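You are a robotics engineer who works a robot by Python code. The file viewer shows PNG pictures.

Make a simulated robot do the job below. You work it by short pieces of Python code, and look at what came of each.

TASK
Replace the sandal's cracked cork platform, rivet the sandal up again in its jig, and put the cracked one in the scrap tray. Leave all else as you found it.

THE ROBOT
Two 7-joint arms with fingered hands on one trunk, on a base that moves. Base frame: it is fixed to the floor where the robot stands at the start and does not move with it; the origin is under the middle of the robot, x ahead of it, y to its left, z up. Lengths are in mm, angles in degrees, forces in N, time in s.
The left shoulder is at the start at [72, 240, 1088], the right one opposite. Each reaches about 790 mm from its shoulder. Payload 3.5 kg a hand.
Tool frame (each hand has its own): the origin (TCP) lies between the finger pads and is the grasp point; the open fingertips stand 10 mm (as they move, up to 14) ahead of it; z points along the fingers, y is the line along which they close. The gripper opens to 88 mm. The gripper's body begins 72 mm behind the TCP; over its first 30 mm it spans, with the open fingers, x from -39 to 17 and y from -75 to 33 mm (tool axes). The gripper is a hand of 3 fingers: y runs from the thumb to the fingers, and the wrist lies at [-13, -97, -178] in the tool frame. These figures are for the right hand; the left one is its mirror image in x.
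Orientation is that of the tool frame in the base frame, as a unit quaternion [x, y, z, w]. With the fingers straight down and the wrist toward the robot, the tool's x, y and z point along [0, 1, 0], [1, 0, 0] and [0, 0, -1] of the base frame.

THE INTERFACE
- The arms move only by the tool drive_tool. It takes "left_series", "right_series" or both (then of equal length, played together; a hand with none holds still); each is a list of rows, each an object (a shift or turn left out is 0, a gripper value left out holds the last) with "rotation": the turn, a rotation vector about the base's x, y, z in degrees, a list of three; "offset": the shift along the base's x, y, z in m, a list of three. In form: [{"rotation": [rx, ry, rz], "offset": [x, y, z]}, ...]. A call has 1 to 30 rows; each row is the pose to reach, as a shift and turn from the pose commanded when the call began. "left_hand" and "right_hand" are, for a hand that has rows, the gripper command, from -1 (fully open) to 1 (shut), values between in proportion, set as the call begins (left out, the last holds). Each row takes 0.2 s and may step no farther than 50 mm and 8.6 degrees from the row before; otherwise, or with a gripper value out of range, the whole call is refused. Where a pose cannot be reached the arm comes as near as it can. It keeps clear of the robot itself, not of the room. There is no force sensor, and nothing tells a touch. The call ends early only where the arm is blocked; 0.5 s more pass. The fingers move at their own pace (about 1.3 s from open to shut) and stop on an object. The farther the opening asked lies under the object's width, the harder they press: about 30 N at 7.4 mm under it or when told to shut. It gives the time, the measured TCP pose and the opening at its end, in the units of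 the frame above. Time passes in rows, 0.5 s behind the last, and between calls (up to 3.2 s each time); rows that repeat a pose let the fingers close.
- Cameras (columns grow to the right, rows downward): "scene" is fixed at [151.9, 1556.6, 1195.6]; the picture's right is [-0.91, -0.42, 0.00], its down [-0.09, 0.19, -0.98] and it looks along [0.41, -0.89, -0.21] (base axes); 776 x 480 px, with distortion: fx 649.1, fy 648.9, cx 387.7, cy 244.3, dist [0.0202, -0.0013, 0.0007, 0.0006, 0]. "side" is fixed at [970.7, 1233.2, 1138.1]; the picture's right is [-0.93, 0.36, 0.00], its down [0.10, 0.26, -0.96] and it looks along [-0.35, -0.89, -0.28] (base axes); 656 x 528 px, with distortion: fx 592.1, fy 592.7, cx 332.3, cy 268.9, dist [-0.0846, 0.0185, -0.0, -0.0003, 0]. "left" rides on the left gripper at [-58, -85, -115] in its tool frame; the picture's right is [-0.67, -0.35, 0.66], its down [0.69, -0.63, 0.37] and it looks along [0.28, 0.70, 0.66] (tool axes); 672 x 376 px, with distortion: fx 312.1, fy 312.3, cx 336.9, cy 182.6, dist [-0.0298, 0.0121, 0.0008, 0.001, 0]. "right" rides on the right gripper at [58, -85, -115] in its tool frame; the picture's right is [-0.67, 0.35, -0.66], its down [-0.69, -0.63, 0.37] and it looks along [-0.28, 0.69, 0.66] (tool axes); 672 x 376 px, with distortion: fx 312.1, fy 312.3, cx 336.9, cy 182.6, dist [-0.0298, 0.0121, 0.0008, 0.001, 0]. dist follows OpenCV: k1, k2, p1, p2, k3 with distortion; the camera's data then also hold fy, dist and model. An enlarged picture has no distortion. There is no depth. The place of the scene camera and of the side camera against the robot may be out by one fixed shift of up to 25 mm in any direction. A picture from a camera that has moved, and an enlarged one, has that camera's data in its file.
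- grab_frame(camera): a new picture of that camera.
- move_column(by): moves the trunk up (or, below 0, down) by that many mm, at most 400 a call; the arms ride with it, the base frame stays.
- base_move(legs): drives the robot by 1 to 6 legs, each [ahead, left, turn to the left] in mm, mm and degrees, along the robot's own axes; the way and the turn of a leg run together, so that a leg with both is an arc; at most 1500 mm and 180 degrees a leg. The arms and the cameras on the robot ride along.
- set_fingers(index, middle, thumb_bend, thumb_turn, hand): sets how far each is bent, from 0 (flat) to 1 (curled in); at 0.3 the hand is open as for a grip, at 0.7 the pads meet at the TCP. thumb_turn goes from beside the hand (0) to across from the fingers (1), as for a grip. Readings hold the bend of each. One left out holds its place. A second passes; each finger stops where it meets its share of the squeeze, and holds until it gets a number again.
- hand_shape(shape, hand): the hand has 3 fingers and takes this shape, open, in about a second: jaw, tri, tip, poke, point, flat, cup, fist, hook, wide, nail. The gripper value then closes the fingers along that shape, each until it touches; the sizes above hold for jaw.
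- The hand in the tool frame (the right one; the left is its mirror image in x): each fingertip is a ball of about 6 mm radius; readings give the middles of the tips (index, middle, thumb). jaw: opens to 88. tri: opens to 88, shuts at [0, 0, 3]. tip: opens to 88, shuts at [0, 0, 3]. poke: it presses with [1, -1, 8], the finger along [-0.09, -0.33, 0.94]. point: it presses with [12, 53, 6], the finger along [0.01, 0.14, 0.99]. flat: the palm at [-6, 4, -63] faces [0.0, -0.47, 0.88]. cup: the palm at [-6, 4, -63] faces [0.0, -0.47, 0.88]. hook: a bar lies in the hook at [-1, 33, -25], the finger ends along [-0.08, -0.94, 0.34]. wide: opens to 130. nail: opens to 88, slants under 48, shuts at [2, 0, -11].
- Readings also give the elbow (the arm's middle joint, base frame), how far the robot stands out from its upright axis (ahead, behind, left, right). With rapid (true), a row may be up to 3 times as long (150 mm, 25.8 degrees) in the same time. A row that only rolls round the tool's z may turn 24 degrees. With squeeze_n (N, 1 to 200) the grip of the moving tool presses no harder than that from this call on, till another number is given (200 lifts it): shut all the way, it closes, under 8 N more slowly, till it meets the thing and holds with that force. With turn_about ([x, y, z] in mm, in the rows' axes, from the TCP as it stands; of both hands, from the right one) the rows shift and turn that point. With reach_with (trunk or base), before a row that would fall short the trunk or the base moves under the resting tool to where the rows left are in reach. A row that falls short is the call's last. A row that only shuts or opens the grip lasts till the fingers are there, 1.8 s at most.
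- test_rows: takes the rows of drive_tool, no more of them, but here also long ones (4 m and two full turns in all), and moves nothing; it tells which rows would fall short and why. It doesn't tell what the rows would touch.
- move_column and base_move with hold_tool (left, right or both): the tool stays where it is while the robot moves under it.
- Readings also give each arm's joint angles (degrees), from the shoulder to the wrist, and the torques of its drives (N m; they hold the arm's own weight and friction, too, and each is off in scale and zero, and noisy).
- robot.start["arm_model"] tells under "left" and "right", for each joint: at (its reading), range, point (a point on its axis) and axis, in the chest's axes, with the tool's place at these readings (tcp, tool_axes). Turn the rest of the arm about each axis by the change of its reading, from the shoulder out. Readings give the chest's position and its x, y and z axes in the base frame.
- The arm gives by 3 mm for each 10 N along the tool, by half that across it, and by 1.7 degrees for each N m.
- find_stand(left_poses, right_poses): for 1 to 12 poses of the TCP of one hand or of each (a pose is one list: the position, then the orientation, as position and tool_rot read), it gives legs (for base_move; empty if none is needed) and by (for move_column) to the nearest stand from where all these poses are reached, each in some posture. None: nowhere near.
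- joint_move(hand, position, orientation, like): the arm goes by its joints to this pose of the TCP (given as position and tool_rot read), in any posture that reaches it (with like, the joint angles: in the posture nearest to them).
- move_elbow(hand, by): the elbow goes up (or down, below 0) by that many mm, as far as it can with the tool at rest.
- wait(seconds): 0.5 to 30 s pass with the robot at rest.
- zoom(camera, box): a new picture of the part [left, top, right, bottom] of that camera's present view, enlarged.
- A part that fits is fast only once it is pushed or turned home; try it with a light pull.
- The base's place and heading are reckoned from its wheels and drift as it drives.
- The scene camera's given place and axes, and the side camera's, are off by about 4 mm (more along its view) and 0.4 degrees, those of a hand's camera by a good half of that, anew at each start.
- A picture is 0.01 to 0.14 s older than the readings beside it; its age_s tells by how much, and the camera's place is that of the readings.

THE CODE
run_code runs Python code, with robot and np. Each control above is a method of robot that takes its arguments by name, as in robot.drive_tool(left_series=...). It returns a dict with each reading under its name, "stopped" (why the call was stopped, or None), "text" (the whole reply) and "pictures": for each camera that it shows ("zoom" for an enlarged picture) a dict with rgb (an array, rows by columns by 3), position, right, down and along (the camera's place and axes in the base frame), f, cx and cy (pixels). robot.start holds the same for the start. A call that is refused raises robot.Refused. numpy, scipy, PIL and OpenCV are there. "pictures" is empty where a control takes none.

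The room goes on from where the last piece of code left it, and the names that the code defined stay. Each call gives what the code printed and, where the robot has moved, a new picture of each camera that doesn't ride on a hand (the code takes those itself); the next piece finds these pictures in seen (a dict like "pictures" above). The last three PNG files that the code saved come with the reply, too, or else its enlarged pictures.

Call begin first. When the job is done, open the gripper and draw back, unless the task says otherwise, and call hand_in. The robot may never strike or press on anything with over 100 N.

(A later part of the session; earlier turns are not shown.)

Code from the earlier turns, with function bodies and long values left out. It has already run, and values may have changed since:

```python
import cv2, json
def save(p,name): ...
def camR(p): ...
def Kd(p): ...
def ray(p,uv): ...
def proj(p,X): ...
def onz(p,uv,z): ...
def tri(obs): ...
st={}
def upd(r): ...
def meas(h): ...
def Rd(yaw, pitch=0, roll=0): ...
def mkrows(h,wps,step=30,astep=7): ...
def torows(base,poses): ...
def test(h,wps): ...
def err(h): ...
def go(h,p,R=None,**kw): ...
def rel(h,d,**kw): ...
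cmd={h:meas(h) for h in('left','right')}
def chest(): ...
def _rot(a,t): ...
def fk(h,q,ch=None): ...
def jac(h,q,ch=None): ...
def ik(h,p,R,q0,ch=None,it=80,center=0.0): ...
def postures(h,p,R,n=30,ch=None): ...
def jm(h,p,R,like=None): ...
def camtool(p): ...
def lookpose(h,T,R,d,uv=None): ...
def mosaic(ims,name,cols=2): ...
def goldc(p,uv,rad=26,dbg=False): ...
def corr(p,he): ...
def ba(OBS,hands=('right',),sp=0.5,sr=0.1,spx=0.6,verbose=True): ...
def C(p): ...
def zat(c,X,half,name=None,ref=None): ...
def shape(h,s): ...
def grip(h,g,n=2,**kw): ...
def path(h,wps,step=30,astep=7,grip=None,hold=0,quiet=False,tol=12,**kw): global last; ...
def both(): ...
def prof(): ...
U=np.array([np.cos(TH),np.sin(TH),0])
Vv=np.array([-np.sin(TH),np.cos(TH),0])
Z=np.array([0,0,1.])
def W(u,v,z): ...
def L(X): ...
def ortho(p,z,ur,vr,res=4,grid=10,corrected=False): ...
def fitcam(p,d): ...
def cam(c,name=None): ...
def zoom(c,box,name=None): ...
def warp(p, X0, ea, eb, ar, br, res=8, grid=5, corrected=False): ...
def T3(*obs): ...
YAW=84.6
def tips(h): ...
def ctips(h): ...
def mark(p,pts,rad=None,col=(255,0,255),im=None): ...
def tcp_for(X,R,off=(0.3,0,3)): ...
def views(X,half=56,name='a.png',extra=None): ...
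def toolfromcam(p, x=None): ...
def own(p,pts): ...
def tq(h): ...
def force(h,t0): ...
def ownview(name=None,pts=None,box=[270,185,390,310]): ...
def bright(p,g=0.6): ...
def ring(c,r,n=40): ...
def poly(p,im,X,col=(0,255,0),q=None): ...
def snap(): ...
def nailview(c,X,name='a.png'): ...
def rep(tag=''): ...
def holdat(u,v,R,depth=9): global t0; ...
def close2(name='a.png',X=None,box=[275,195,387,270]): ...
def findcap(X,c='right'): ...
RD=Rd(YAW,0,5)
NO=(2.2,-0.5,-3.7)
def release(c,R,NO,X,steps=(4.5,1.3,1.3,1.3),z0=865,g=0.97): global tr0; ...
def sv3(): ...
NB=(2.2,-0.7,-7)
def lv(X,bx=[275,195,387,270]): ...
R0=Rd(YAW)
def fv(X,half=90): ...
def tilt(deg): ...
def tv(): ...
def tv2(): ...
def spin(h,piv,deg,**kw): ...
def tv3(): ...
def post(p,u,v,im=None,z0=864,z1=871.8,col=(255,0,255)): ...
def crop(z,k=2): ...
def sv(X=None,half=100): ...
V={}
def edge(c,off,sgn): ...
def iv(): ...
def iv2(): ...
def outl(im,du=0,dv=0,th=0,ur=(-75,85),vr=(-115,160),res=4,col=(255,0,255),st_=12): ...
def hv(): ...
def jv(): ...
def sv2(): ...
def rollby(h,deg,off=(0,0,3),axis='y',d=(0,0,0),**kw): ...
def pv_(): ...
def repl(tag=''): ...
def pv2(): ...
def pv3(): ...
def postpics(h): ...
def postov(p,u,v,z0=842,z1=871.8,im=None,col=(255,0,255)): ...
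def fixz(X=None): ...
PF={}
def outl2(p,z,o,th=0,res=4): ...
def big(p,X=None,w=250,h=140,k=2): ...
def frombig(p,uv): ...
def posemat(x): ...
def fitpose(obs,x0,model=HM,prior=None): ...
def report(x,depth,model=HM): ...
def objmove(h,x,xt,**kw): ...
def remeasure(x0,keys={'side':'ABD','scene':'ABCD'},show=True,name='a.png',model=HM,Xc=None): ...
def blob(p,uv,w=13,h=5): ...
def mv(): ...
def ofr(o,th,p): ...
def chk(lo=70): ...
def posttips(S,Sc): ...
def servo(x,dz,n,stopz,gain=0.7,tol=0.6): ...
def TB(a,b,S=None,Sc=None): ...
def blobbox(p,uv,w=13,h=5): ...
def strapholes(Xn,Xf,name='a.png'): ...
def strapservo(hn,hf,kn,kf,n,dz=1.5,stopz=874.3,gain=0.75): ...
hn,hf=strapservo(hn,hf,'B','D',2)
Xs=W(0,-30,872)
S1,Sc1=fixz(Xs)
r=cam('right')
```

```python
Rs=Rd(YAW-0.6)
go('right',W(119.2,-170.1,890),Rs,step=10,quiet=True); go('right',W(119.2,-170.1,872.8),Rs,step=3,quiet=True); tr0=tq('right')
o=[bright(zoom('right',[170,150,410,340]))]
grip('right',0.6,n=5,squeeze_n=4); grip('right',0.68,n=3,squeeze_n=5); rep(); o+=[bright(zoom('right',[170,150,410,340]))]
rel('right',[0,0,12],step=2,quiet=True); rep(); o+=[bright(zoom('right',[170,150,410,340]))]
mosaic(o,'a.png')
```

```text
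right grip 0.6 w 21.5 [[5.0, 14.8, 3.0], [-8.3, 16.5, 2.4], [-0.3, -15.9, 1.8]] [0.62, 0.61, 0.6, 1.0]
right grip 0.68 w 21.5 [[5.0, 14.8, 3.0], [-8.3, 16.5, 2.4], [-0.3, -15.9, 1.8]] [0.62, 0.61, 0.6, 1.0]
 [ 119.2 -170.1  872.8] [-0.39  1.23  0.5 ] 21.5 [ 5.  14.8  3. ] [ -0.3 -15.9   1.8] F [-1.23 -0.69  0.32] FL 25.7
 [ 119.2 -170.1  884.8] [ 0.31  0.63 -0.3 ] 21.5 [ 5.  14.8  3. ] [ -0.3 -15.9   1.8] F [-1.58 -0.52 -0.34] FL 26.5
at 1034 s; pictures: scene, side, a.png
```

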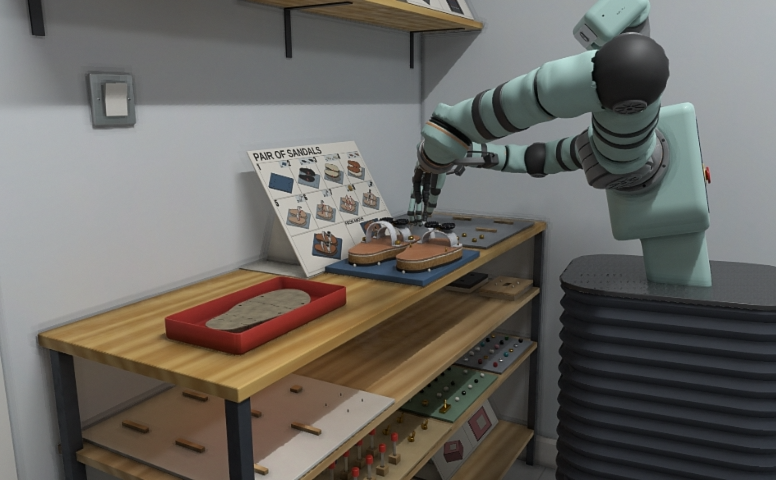

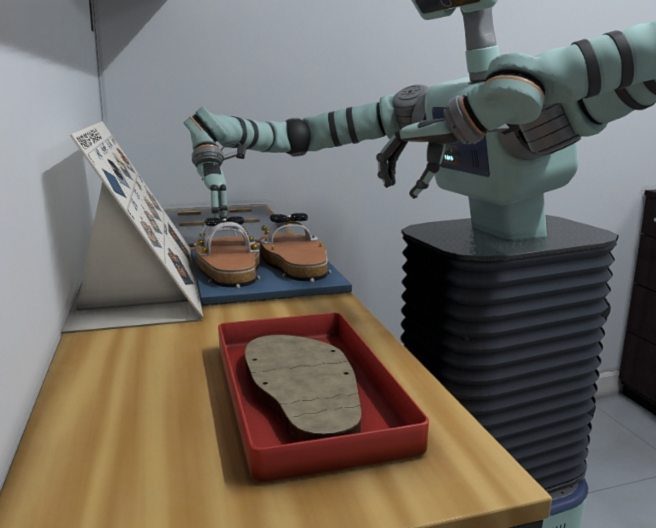

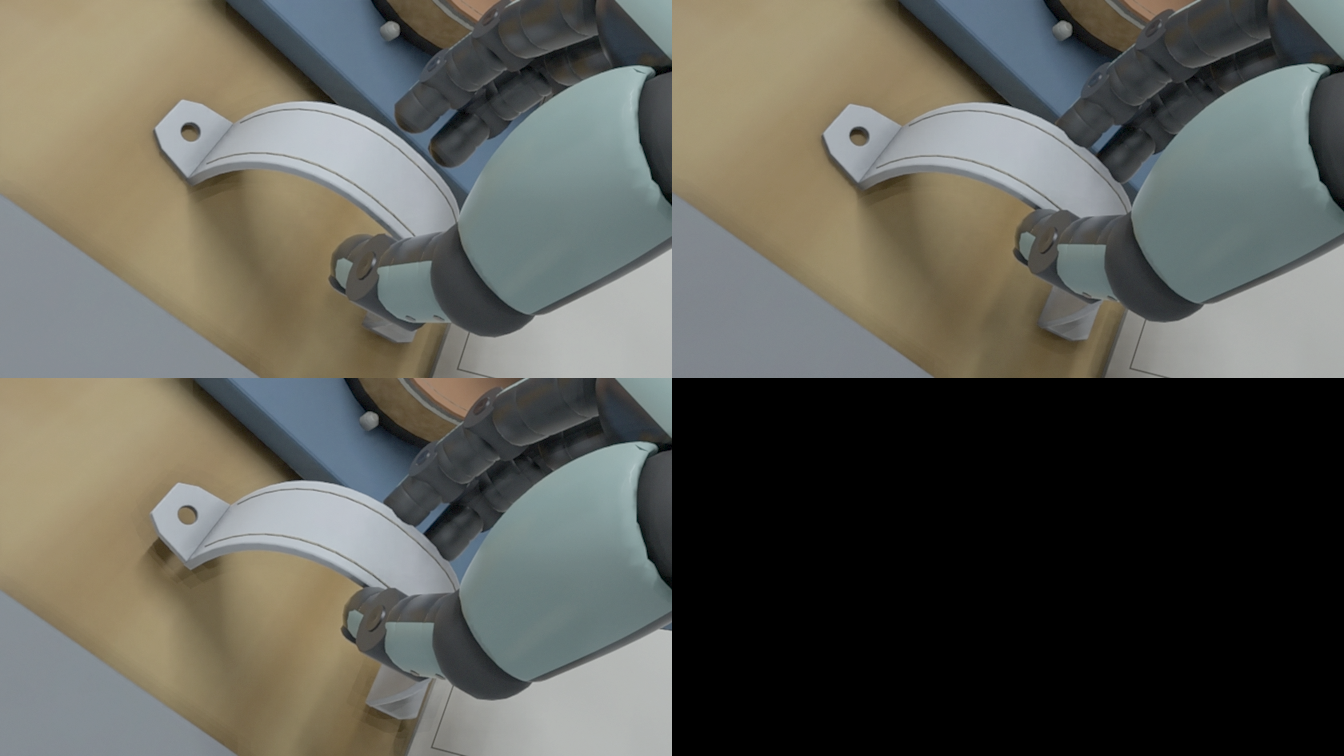

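```python
go('right',W(110,-172,930),Rs,step=8,quiet=True); go('right',W(5,-160,985),Rs,step=13,quiet=True); chk(18)
go('right',W(-1.4,30,985),Rs,step=14,quiet=True); go('right',W(-1.4,30,936),Rs,step=6,quiet=True); tr0=tq('right'); chk(18)
Xs=W(0,30,885); S1,Sc1=fixz(Xs); mosaic([big(S1,Xs),big(Sc1,Xs)],'a.png',1)
```

```text
[   5. -160.  985.] [ 0.05 -1.47  0.  ] 21.5 [ 5.  14.8  3. ] [ -0.3 -15.9   1.8] F [-5.06 -3.53  4.36] FL 27.0
 [ -1.4  30.  936. ] [1.24 2.37 0.3 ] 19.8 [ 5.1 14.4  2.5] [ -0.3 -15.9   1.8] F [-0. -0. -0.] FL 24.9
at 1043 s; pictures: scene, side, a.png
```

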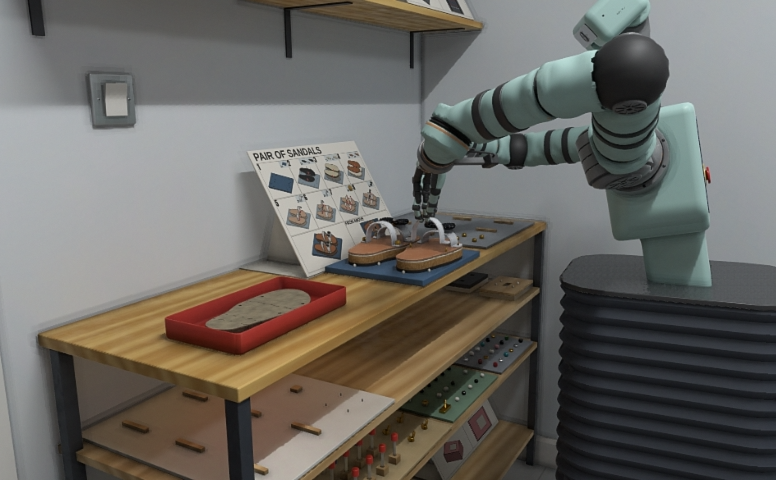

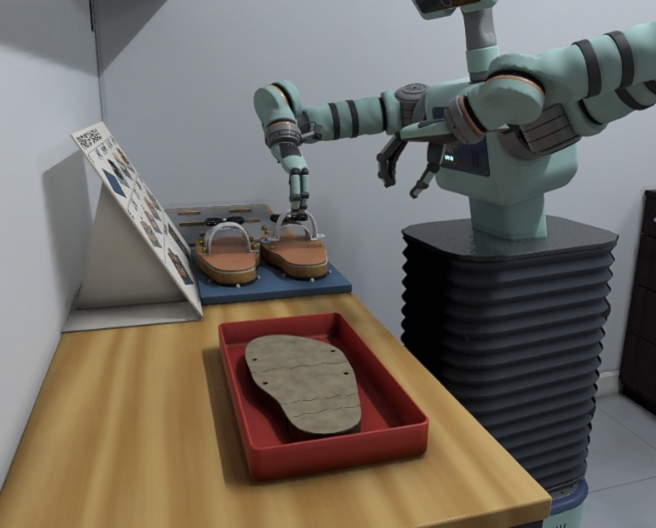

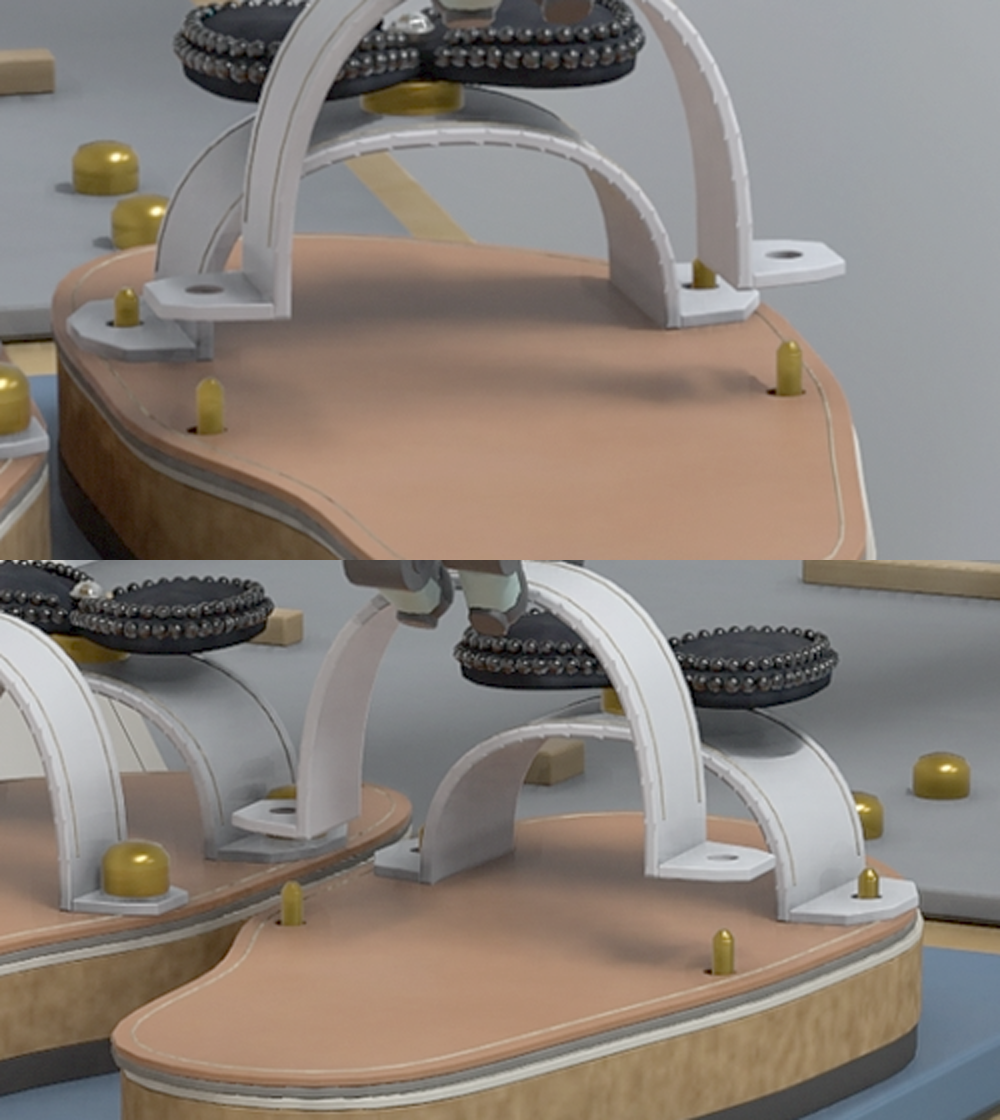

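```python
print('A',TB((789,340),(724,369)),'C',TB((209,377),(292,321)))
hn=TB((784,254),(724,297)); hf=TB((205,289),(285,250)); print(hn,hf)
print('corners',TB((291,317),(309,278)),TB((739,286),(646,315)))
hn,hf=strapholes(hn,hf)
hn,hf=strapservo(hn,hf,'A','C',3,dz=3)
```

```text
A [-44.33  28.59 873.05] C [ 44.    28.76 872.91]
[-43.77  27.81 886.16] [ 44.57  30.51 886.66]
corners [ 33.86  41.18 884.34] [-33.87  39.49 884.26]
   w 19.0 16.2 res 0.02 [-43.7   28.18 886.18]
   w 19.0 14.2 res 0.07 [ 44.88  31.11 886.78]
   w 19.0 16.0 res 0.01 [-44.18  28.11 882.72]
   w 19.2 13.2 res 0.07 [ 44.42  28.27 883.57]
0 off [ 0.1 -0.7  9.6] [ 0.5 -0.5 10.7] 19.8
   w 19.0 15.5 res 0.04 [-44.53  28.81 879.75]
   w 19.0 13.0 res 0.03 [ 44.08  29.05 880.49]
1 off [-0.2  0.   6.7] [0.2 0.3 7.6] 19.8
   w 18.5 15.8 res 0.05 [-44.6   29.4  876.72]
   w 19.2 12.8 res 0.04 [ 44.02  29.34 877.41]
2 off [-0.3  0.6  3.6] [0.1 0.5 4.5] 19.8
at 1047 s; pictures: scene, side, a.png
```

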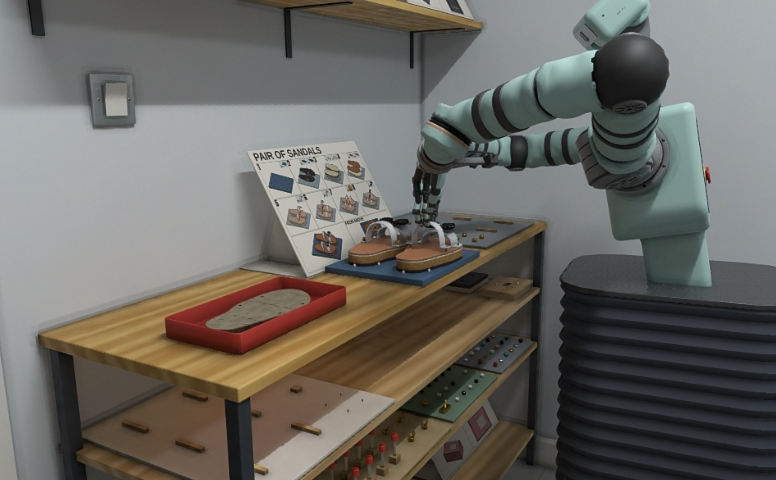

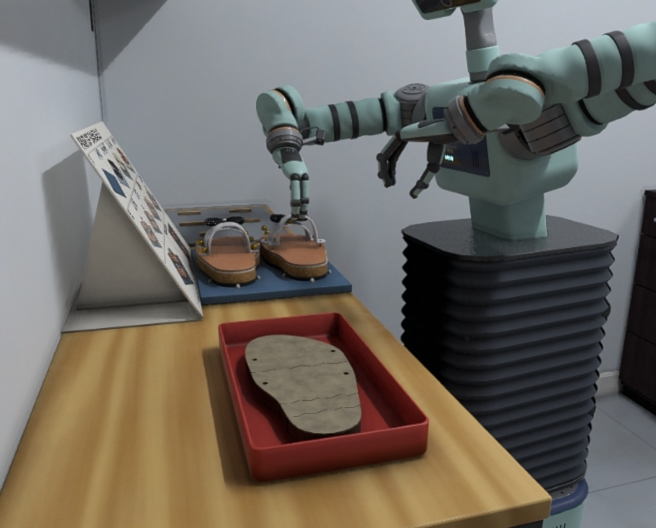

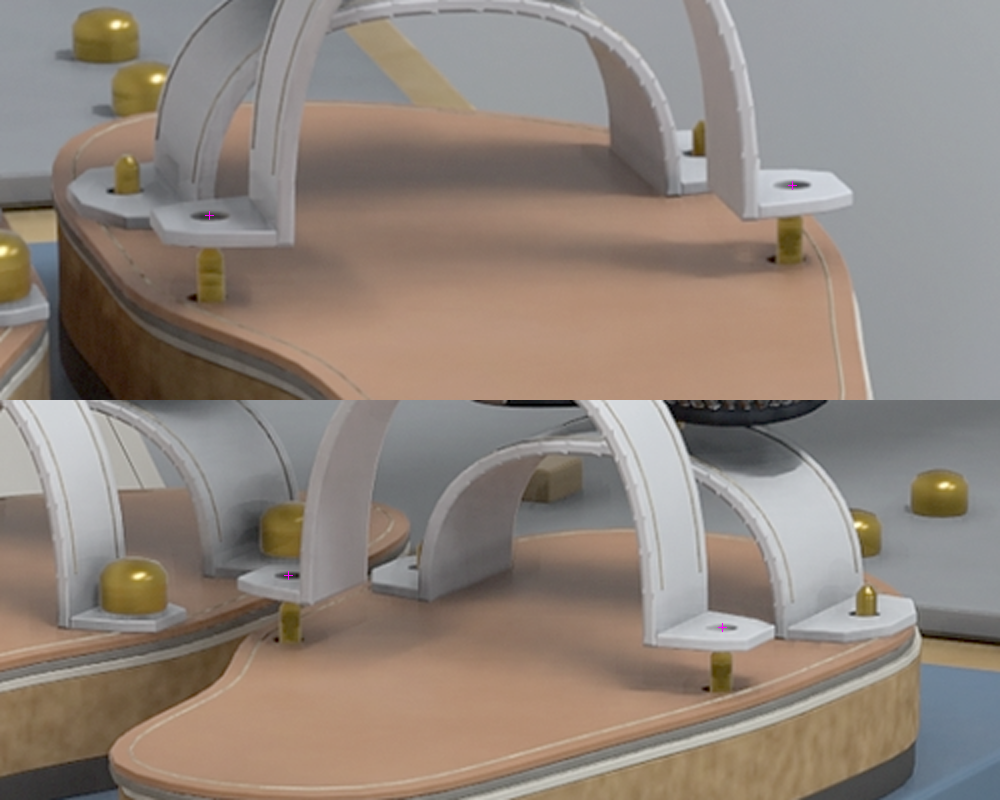

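```python
hn,hf=strapservo(hn,hf,'A','C',2)
rel('right',[0,0,-3],step=1,quiet=True); rep()
Xs=W(0,30,872); S1,Sc1=fixz(Xs); mosaic([big(S1,Xs,250,100),big(Sc1,Xs,250,100)],'a.png',1)
```

```text
w 18.8 16.0 res 0.04 [-44.12  28.43 875.61]
   w 19.0 13.0 res 0.03 [ 44.51  28.41 876.28]
0 off [ 0.2 -0.4  2.5] [ 0.6 -0.4  3.4] 19.8
   w 19.0 15.8 res 0.03 [-44.7   28.19 873.82]
   w 19.2 13.0 res 0.06 [ 43.84  28.31 874.54]
1 off [-0.4 -0.6  0.7] [-0.1 -0.5  1.6] 19.8
 [ -2.43  29.64 921.  ] [ 0.41  1.34 -0.7 ] 19.4 [ 5.1 14.4  2.5] [ -0.5 -15.3   1.2] F [-0.09 -0.77  0.81] FL 25.5
at 1050 s; pictures: scene, side, a.png
```

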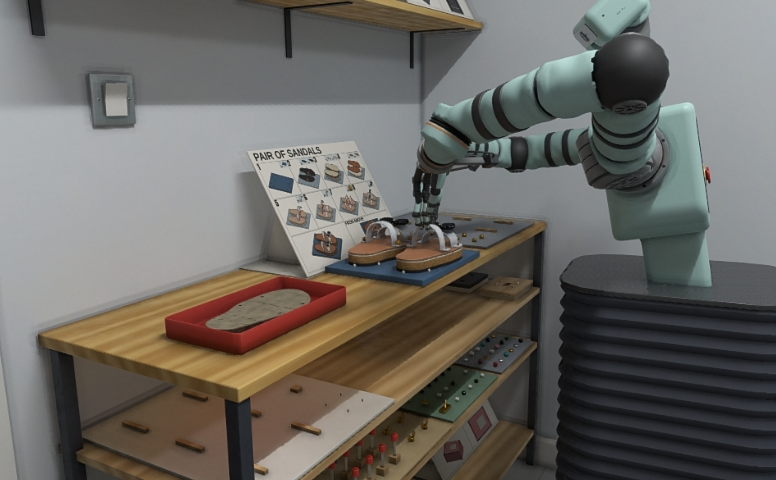

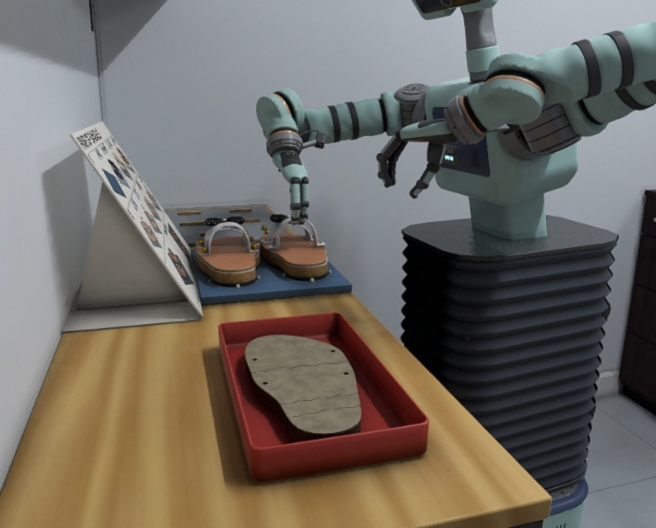

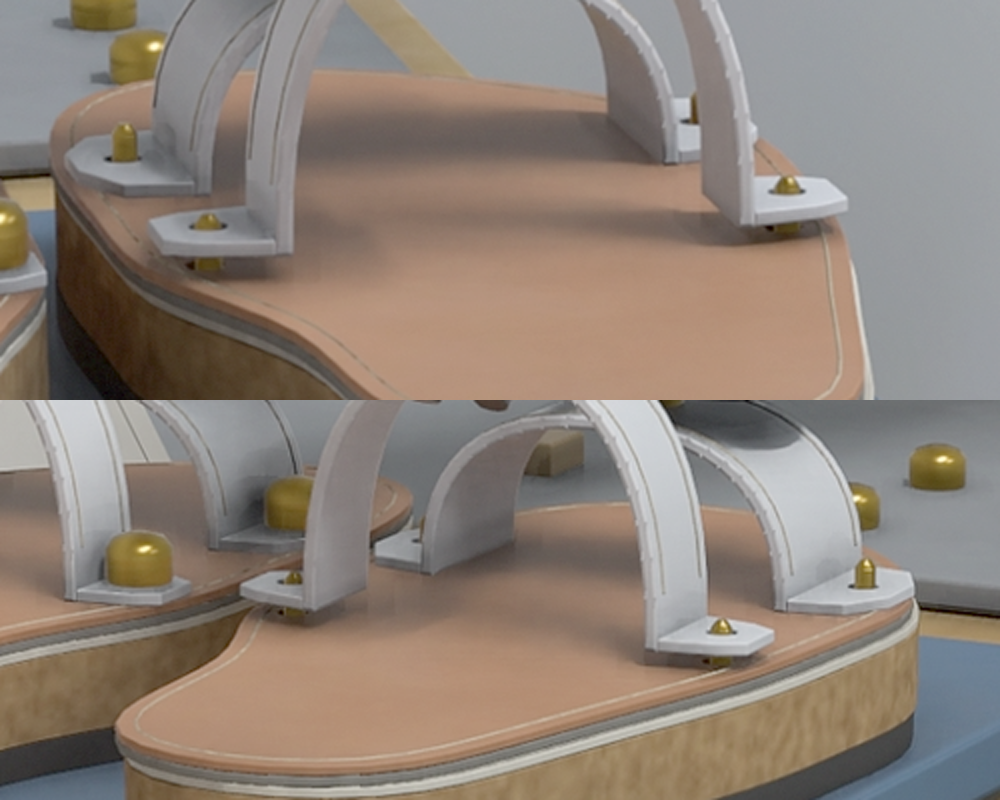

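```python
rel('right',[0,0,-3],step=1,quiet=True); grip('right',0.3,n=4,squeeze_n=5)
rel('right',[0,0,18],step=3,quiet=True); rel('right',[0,0,30],step=10,quiet=True)
S1,Sc1=fixz(W(0,0,880)); mosaic([big(S1,W(0,0,880)),big(Sc1,W(0,0,880))],'a.png',1)
go('right',W(40,-200,965),R0,step=18,quiet=True); shape('right','nail'); grip('right',0.6,n=3,squeeze_n=3)
cu,cv=56.3,-251.8
go('right',tcp_for(W(cu,cv,870),RD,NO),RD,step=12,quiet=True)
go('right',tcp_for(W(cu,cv,852),RD,NO),RD,step=6,quiet=True)
X,rr,pc=findcap(W(cu,cv,832.3)); print(X,rr)
PROF=np.array([[0,5.6],[0.6,6.0],[2,6.2],[5.5,6.25],[7,5.9],[8.3,5.1],[9.3,3.7],[9.9,2.0],[10.1,0]])
def cappts(Xb,ax=Z,n=36):
    ax=ax/np.linalg.norm(ax); a=np.cross(ax,[1,0,0.]); a/=np.linalg.norm(a); b=np.cross(ax,a); t=np.linspace(0,2*np.pi,n,endpoint=False)[:,None]
    return np.vstack([Xb+z*ax+r*(np.cos(t)*a+np.sin(t)*b) for z,r in PROF])
def capsil(q,Xb,ax=Z): return cv2.convexHull(proj(q,cappts(Xb,ax)).astype(np.float32))[:,0,:]
def drawsil(im,sil,col=(255,0,255),k=1,off=(0,0)):
    cv2.polylines(im,[np.round((((sil-off)+0.5)*k-0.5)*8).astype(np.int32)],True,col,1,cv2.LINE_AA,3); return im
sil=capsil(C(pc),W(X[0],X[1],827.2)); c=sil.mean(0).astype(int); off=c-[110,100]
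im=cv2.resize(bright(pc)[off[1]:off[1]+200,off[0]:off[0]+220],None,fx=3,fy=3,interpolation=cv2.INTER_CUBIC)
sd=zat('side',W(56,-276,832),54); sil2=capsil(C(sd),W(X[0],X[1],828.3)); c2=sil2.mean(0).astype(int); off2=c2-[45,45]
im2=cv2.resize(bright(sd)[off2[1]:off2[1]+75,off2[0]:off2[0]+90],None,fx=8,fy=8,interpolation=cv2.INTER_CUBIC)
mosaic([drawsil(im,sil,k=3,off=off),drawsil(im2,sil2,k=8,off=off2)],'b.png')
```

```text
right grip 0.3 w 30.8 [[4.5, 21.9, 2.5], [-8.6, 21.4, 2.3], [0.0, -21.8, 1.0]] [0.56, 0.56, 0.56, 1.0]
nail [[0.9, 47.1, 3.1], [-7.7, -3.1, -36.8], [-0.7, -49.0, 2.3]] 79.7 [0.32, 0.91, 0.33, 0.98]
right grip 0.6 w 18.6 [[2.5, 13.9, -10.3], [-7.6, -2.9, -39.7], [1.8, -16.3, -12.2]] [0.72, 0.94, 0.5, 1.0]
[  56.89 -252.31  832.3 ] 73.79879577768713
at 1065 s; pictures: scene, side, a.png, b.png
```

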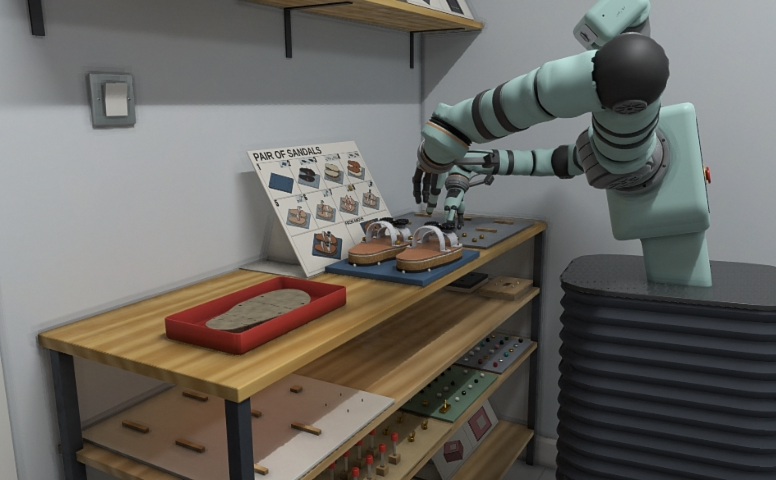

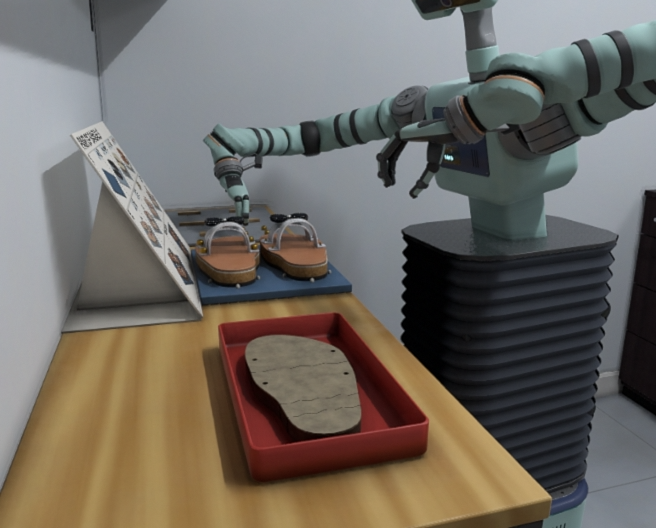

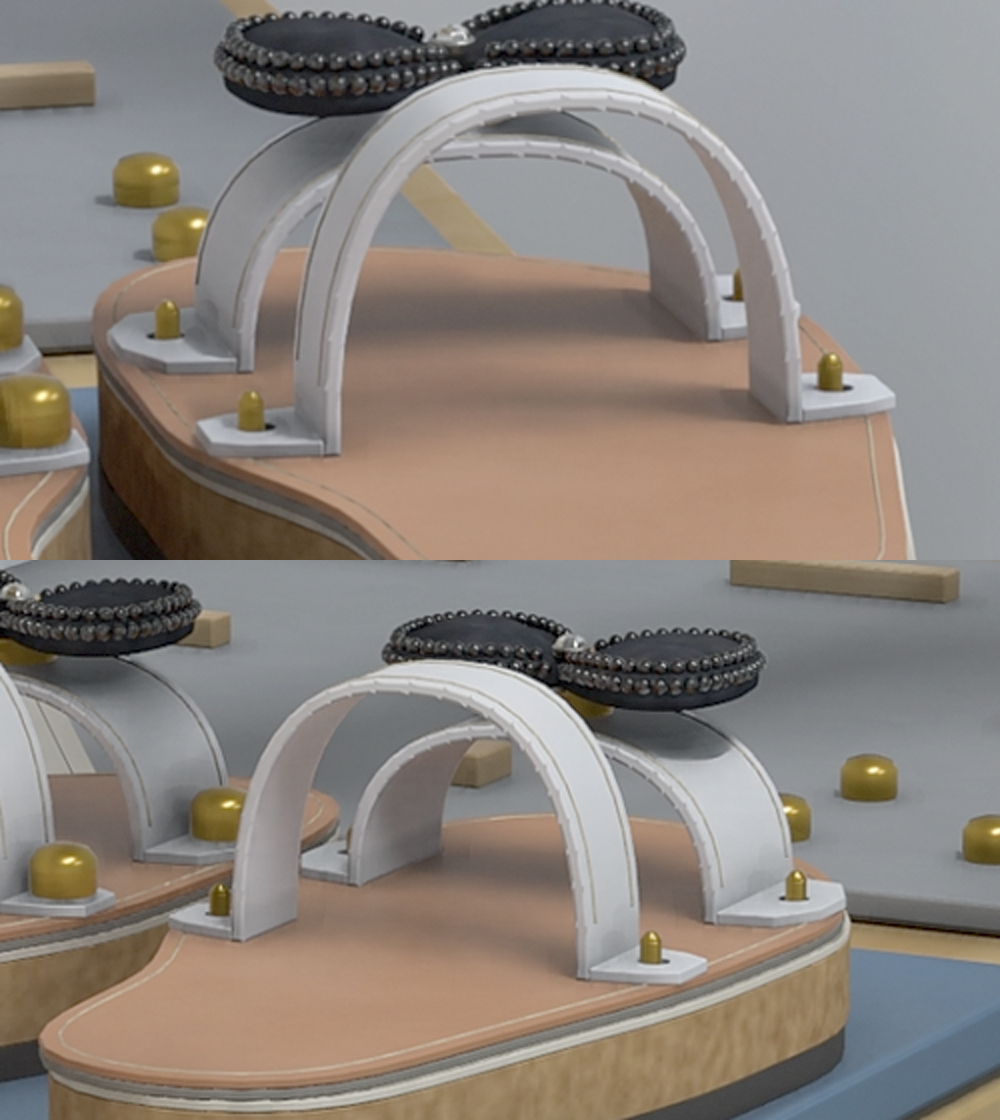

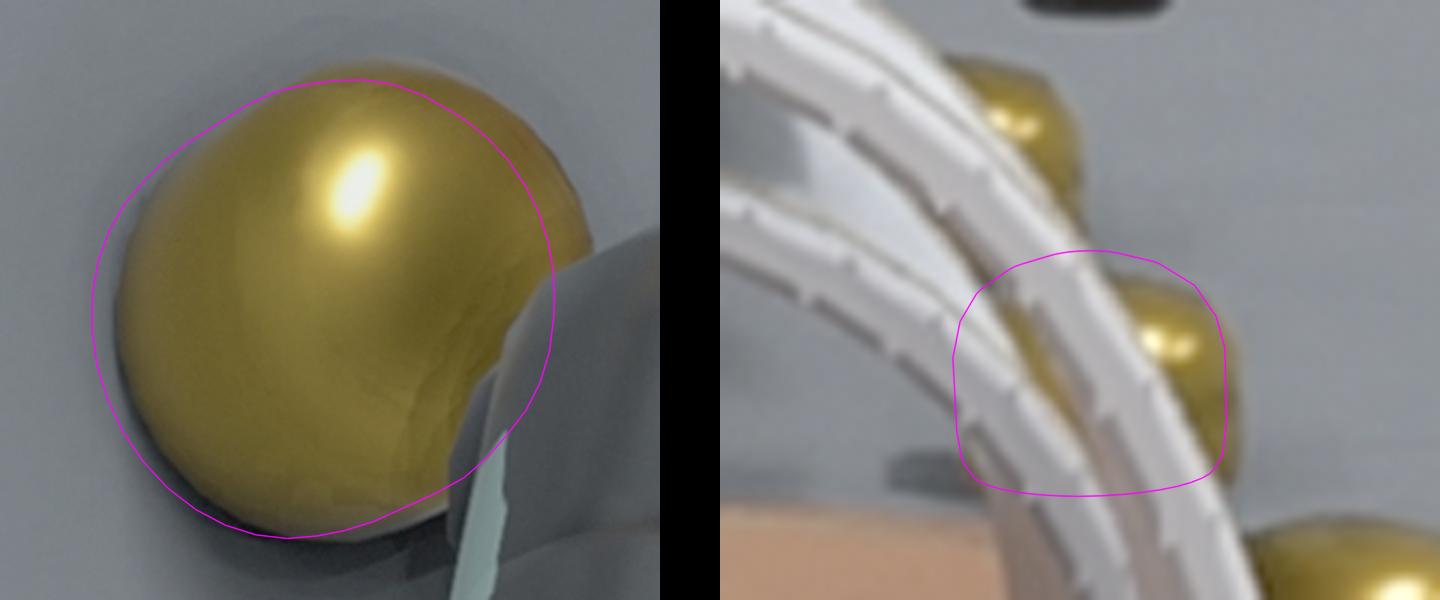

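```python
go('right',tcp_for(W(cu+9,cv,852),RD,NO),RD,step=6,quiet=True)
X,rr,pc=findcap(W(cu,cv,832.3)); print(X,rr)
sd=zat('side',W(77,29,873),54); sc=zat('scene',W(6,-301,833),64)
def cropk(p,X,hw,hh,k):
    c=proj(C(p),X)[0].astype(int); off=np.maximum(c-[hw,hh],0); return cv2.resize(bright(p)[off[1]:off[1]+2*hh,off[0]:off[0]+2*hw],None,fx=k,fy=k,interpolation=cv2.INTER_CUBIC),off
i1,o1=cropk(pc,W(X[0],X[1],832.3),100,100,3); i2,o2=cropk(sd,W(77,29,873),30,30,10); i3,o3=cropk(sc,W(6,-301,833),30,30,10)
mosaic([i1,i2,i3],'a.png',3); print(o1,o2,o3,[ (C(p)['f'],np.linalg.norm(C(p)['position']-Xx)) for p,Xx in ((pc,W(X[0],X[1],832.3)),(sd,W(77,29,873)),(sc,W(6,-301,833)))])
```

```text
[  56.57 -251.66  832.3 ] 77.54535179205443
[237  90] [299 232] [359 212] [(1858.3, np.float64(166.72934571644487)), (3572.9, np.float64(1057.0053770603436)), (3944.9, np.float64(1753.1850198911352))]
at 1066 s; pictures: scene, side, a.png
```

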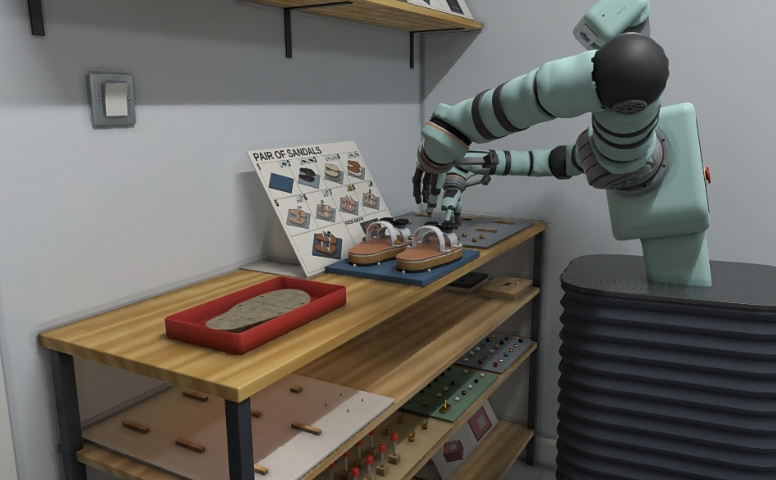

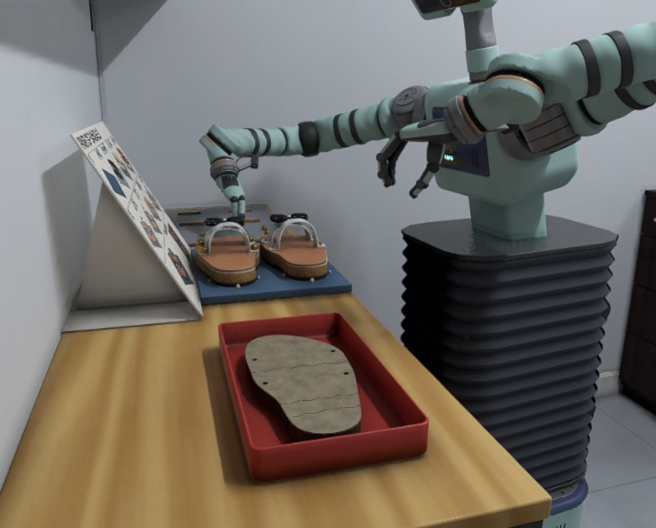

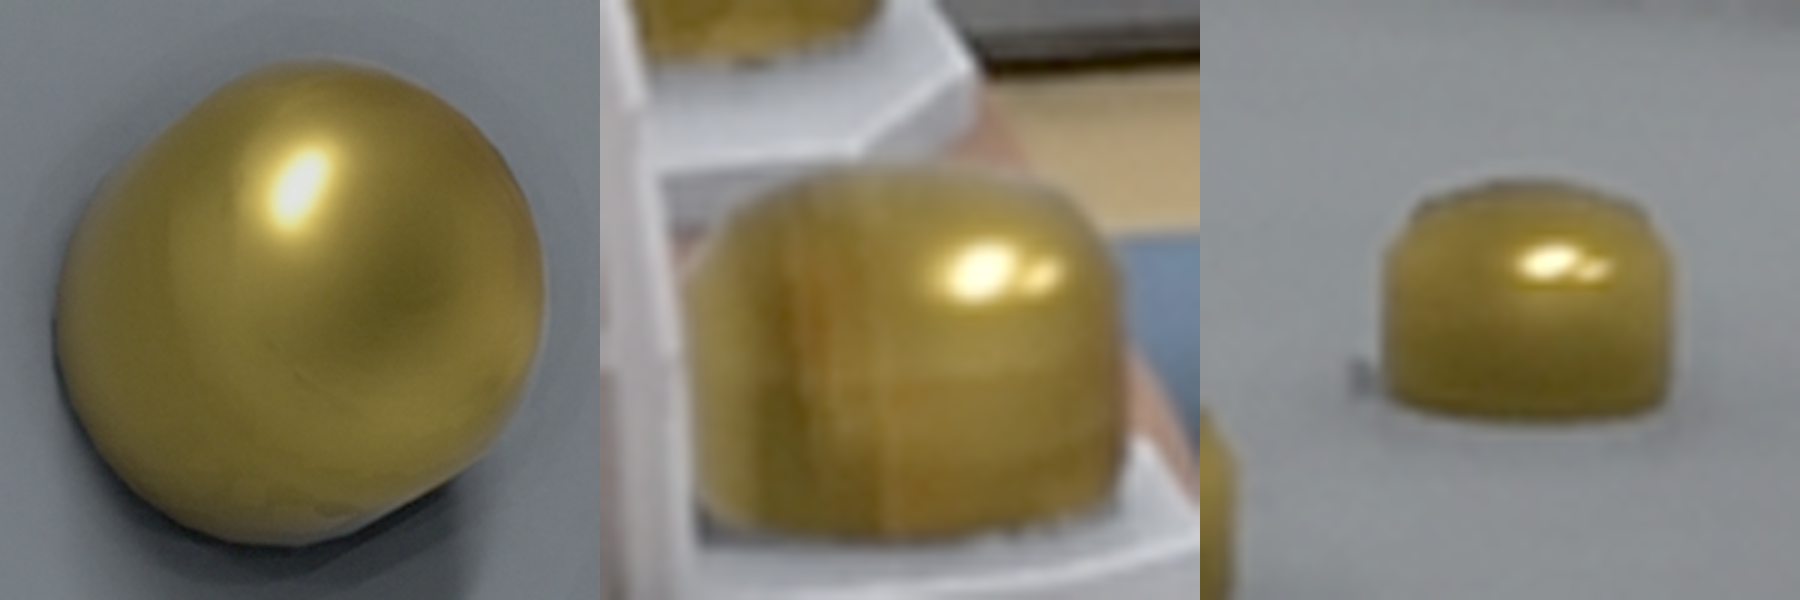

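```python
PROF=np.array([[0,6.1],[0.6,6.5],[5.9,6.5],[8.2,5.1],[9.3,2.7],[9.6,0]])
def pickcap(cu,cv,R,kind):
    global tr0
    off,z=(NO,826.2) if kind=='far' else (NB,830.5)
    go('right',tcp_for(W(cu,cv,z+16),R,off),R,step=5,quiet=True); tr0=tq('right')
    go('right',tcp_for(W(cu,cv,z),R,off),R,step=2.5,quiet=True); rep('down'); o=[bright(zoom('right',[275,195,387,270]))]
    grip('right',0.9,n=4,squeeze_n=3); rep('pinch'); o+=[bright(zoom('right',[275,195,387,270]))]
    rel('right',[0,0,2],step=1,quiet=True); rel('right',[0,0,2],step=1,quiet=True); rep('up4')
    grip('right',0.9,n=2,squeeze_n=5); o+=[bright(zoom('right',[275,195,387,270]))]
    rel('right',[0,0,9],step=1.5,quiet=True); rep('up13'); o+=[bright(zoom('right',[275,195,387,270]))]
    mosaic(o,'a.png')
pickcap(56.5,-251.7,RD,'far')
```

```text
down [  58.37 -251.2   822.32] [-0.5  -0.75  0.38] 18.7 [  1.7  14.8 -10.1] [  2.1 -14.9 -11.8] F [2.04 0.44 0.3 ] FL 26.0
right grip 0.9 w 11.2 [[2.5, 10.8, -10.4], [-8.0, -3.1, -42.9], [2.9, -13.2, -11.9]] [0.74, 0.96, 0.5, 1.0]
pinch [  58.37 -251.2   822.32] [-0.5  -0.65  0.08] 11.2 [  2.5  10.8 -10.4] [  2.9 -13.2 -11.9] F [ 1.78  0.69 -0.67] FL 24.7
up4 [  58.37 -251.2   826.32] [-0.6  -0.45  0.38] 10.6 [  2.5  10.8 -10.4] [  2.9 -13.2 -11.9] F [ 0.86  0.15 -0.72] FL 26.2
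right grip 0.9 w 9.2 [[3.4, 9.7, -11.3], [-7.3, -2.2, -46.9], [2.3, -11.5, -11.8]] [0.74, 0.99, 0.5, 1.0]
up13 [  58.37 -251.2   835.32] [-0.4   1.55  0.08] 9.2 [  3.4   9.7 -11.3] [  2.3 -11.5 -11.8] F [ 0.28  0.06 -0.36] FL 25.7
at 1073 s; pictures: scene, side, a.png
```

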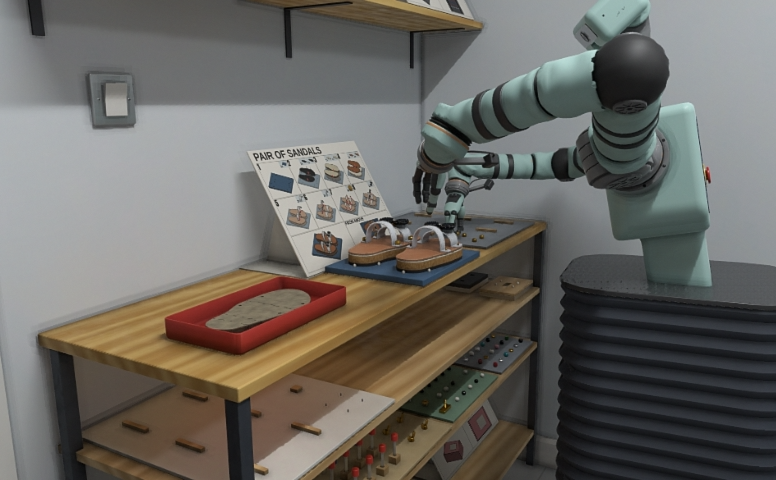

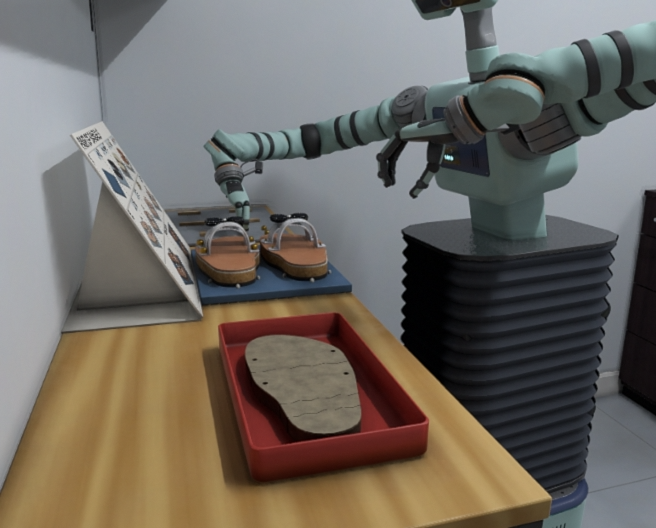

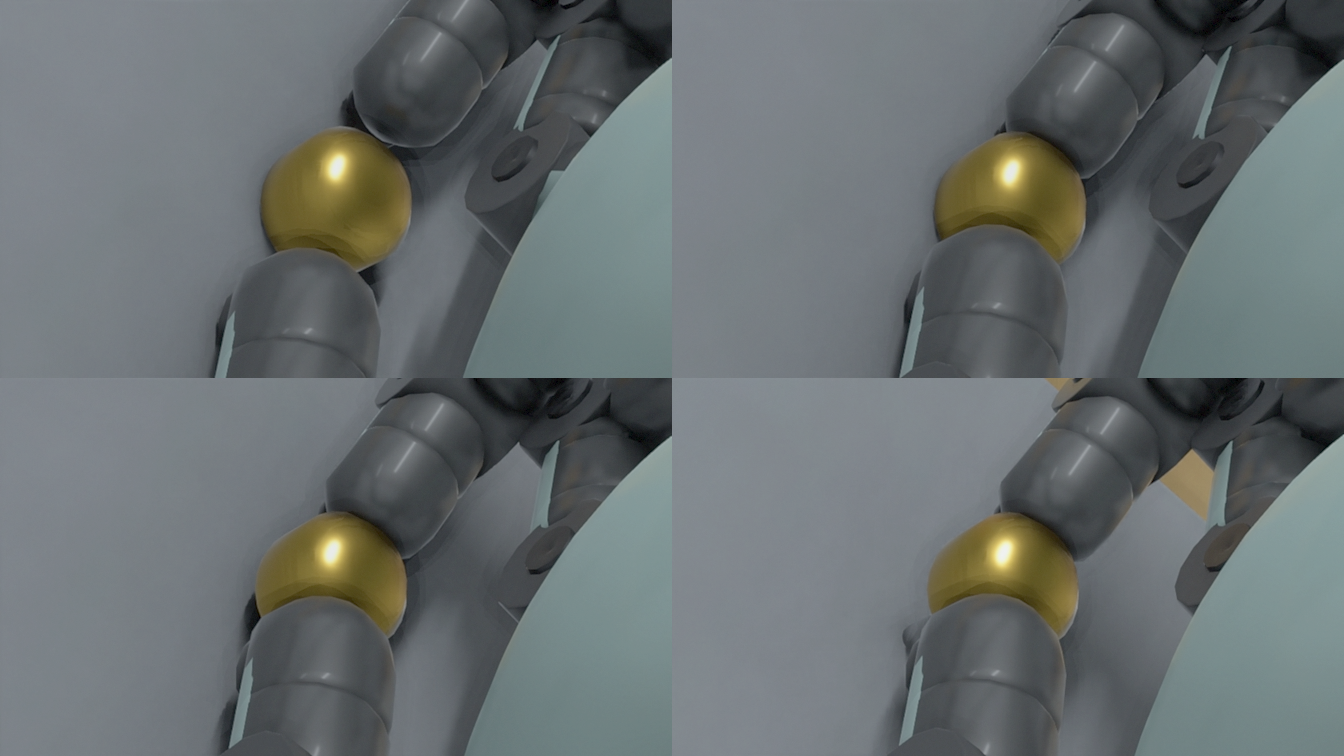

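```python
print(PF)
print(L(cmd['right'][0]) if isinstance(cmd['right'],(list,tuple)) else cmd['right'])
```

```text
{'A': array([-44.3,  28.8, 873.1]), 'B': array([-46. , -31.6, 873.1]), 'C': array([ 43.9,  28.8, 872.9]), 'D': array([ 46.2, -31.5, 873. ])}
[  58.37 -251.2   835.32]
at 1073 s; pictures: none, as the robot has not moved
```

```python
print(NO,NB,PROF)
print(RD.round(3), U, Vv)
a=cam('right'); b=cam('left')
S1,Sc1=fixz()
mosaic([bright(a),bright(b)],'a.png')
save(big(S1),'b.png'); save(big(Sc1),'c.png')
```

```text
(2.2, -0.5, -3.7) (2.2, -0.7, -7) [[0.  6.1]
 [0.6 6.5]
 [5.9 6.5]
 [8.2 5.1]
 [9.3 2.7]
 [9.6 0. ]]
[[-0.99  0.09 -0.09]
 [ 0.09  1.    0.01]
 [ 0.09  0.   -1.  ]] [ 1.   -0.09  0.  ] [0.09 1.   0.  ]
at 1073 s; pictures: a.png, b.png, c.png
```

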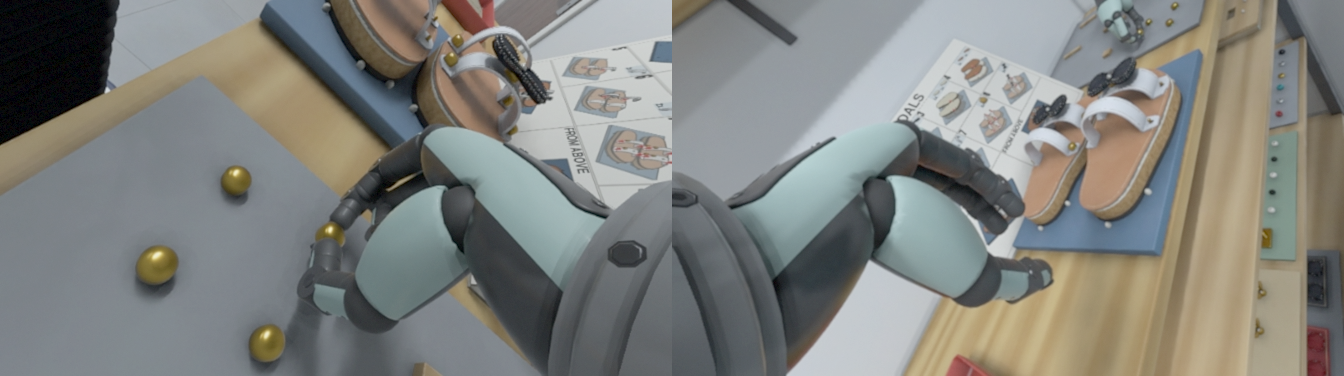

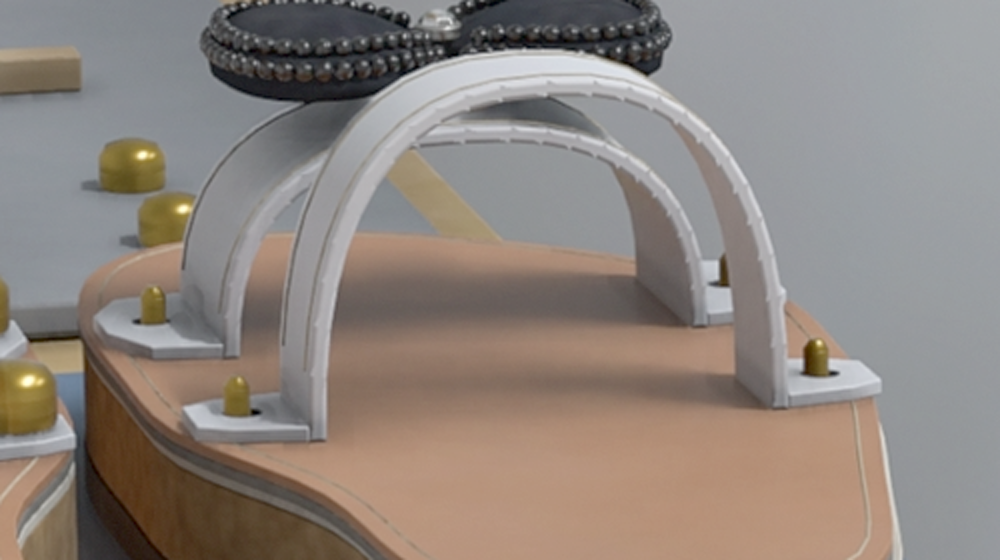

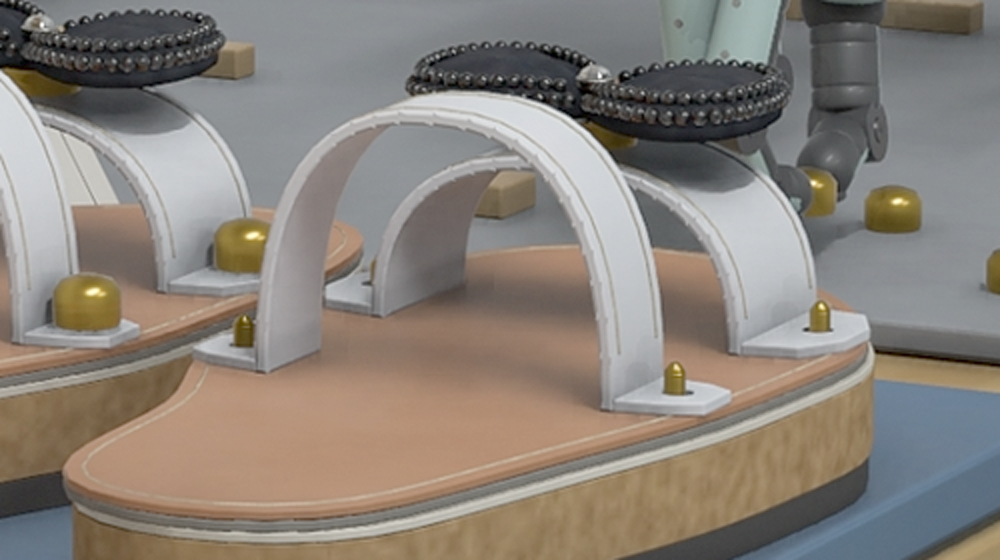

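```python
go('right',W(58.37,-251.2,860),RD,step=8,quiet=True)
go('right',W(58,-240,945),RD,step=20,quiet=True)
go('right',W(51,29.8,945),RD,step=25,quiet=True)
go('right',W(50,29.8,905),RD,step=10,quiet=True)
tr0=tq('right')
go('right',W(49,29.8,880),RD,step=5,quiet=True); rep('above C')
S1,Sc1=fixz()
o=[bright(zoom('right',[275,195,387,270])),bright(cam('right'))]
mosaic(o,'a.png'); save(big(S1),'b.png'); save(big(Sc1),'c.png')
```

```text
above C [ 49.   29.8 880. ] [0.79 1.21 0.8 ] 8.1 [  3.4   9.7 -11.3] [  1.6 -12.7 -11.3] F [ 0.06 -0.35  0.44] FL 25.9
at 1081 s; pictures: scene, side, a.png, b.png, c.png
```

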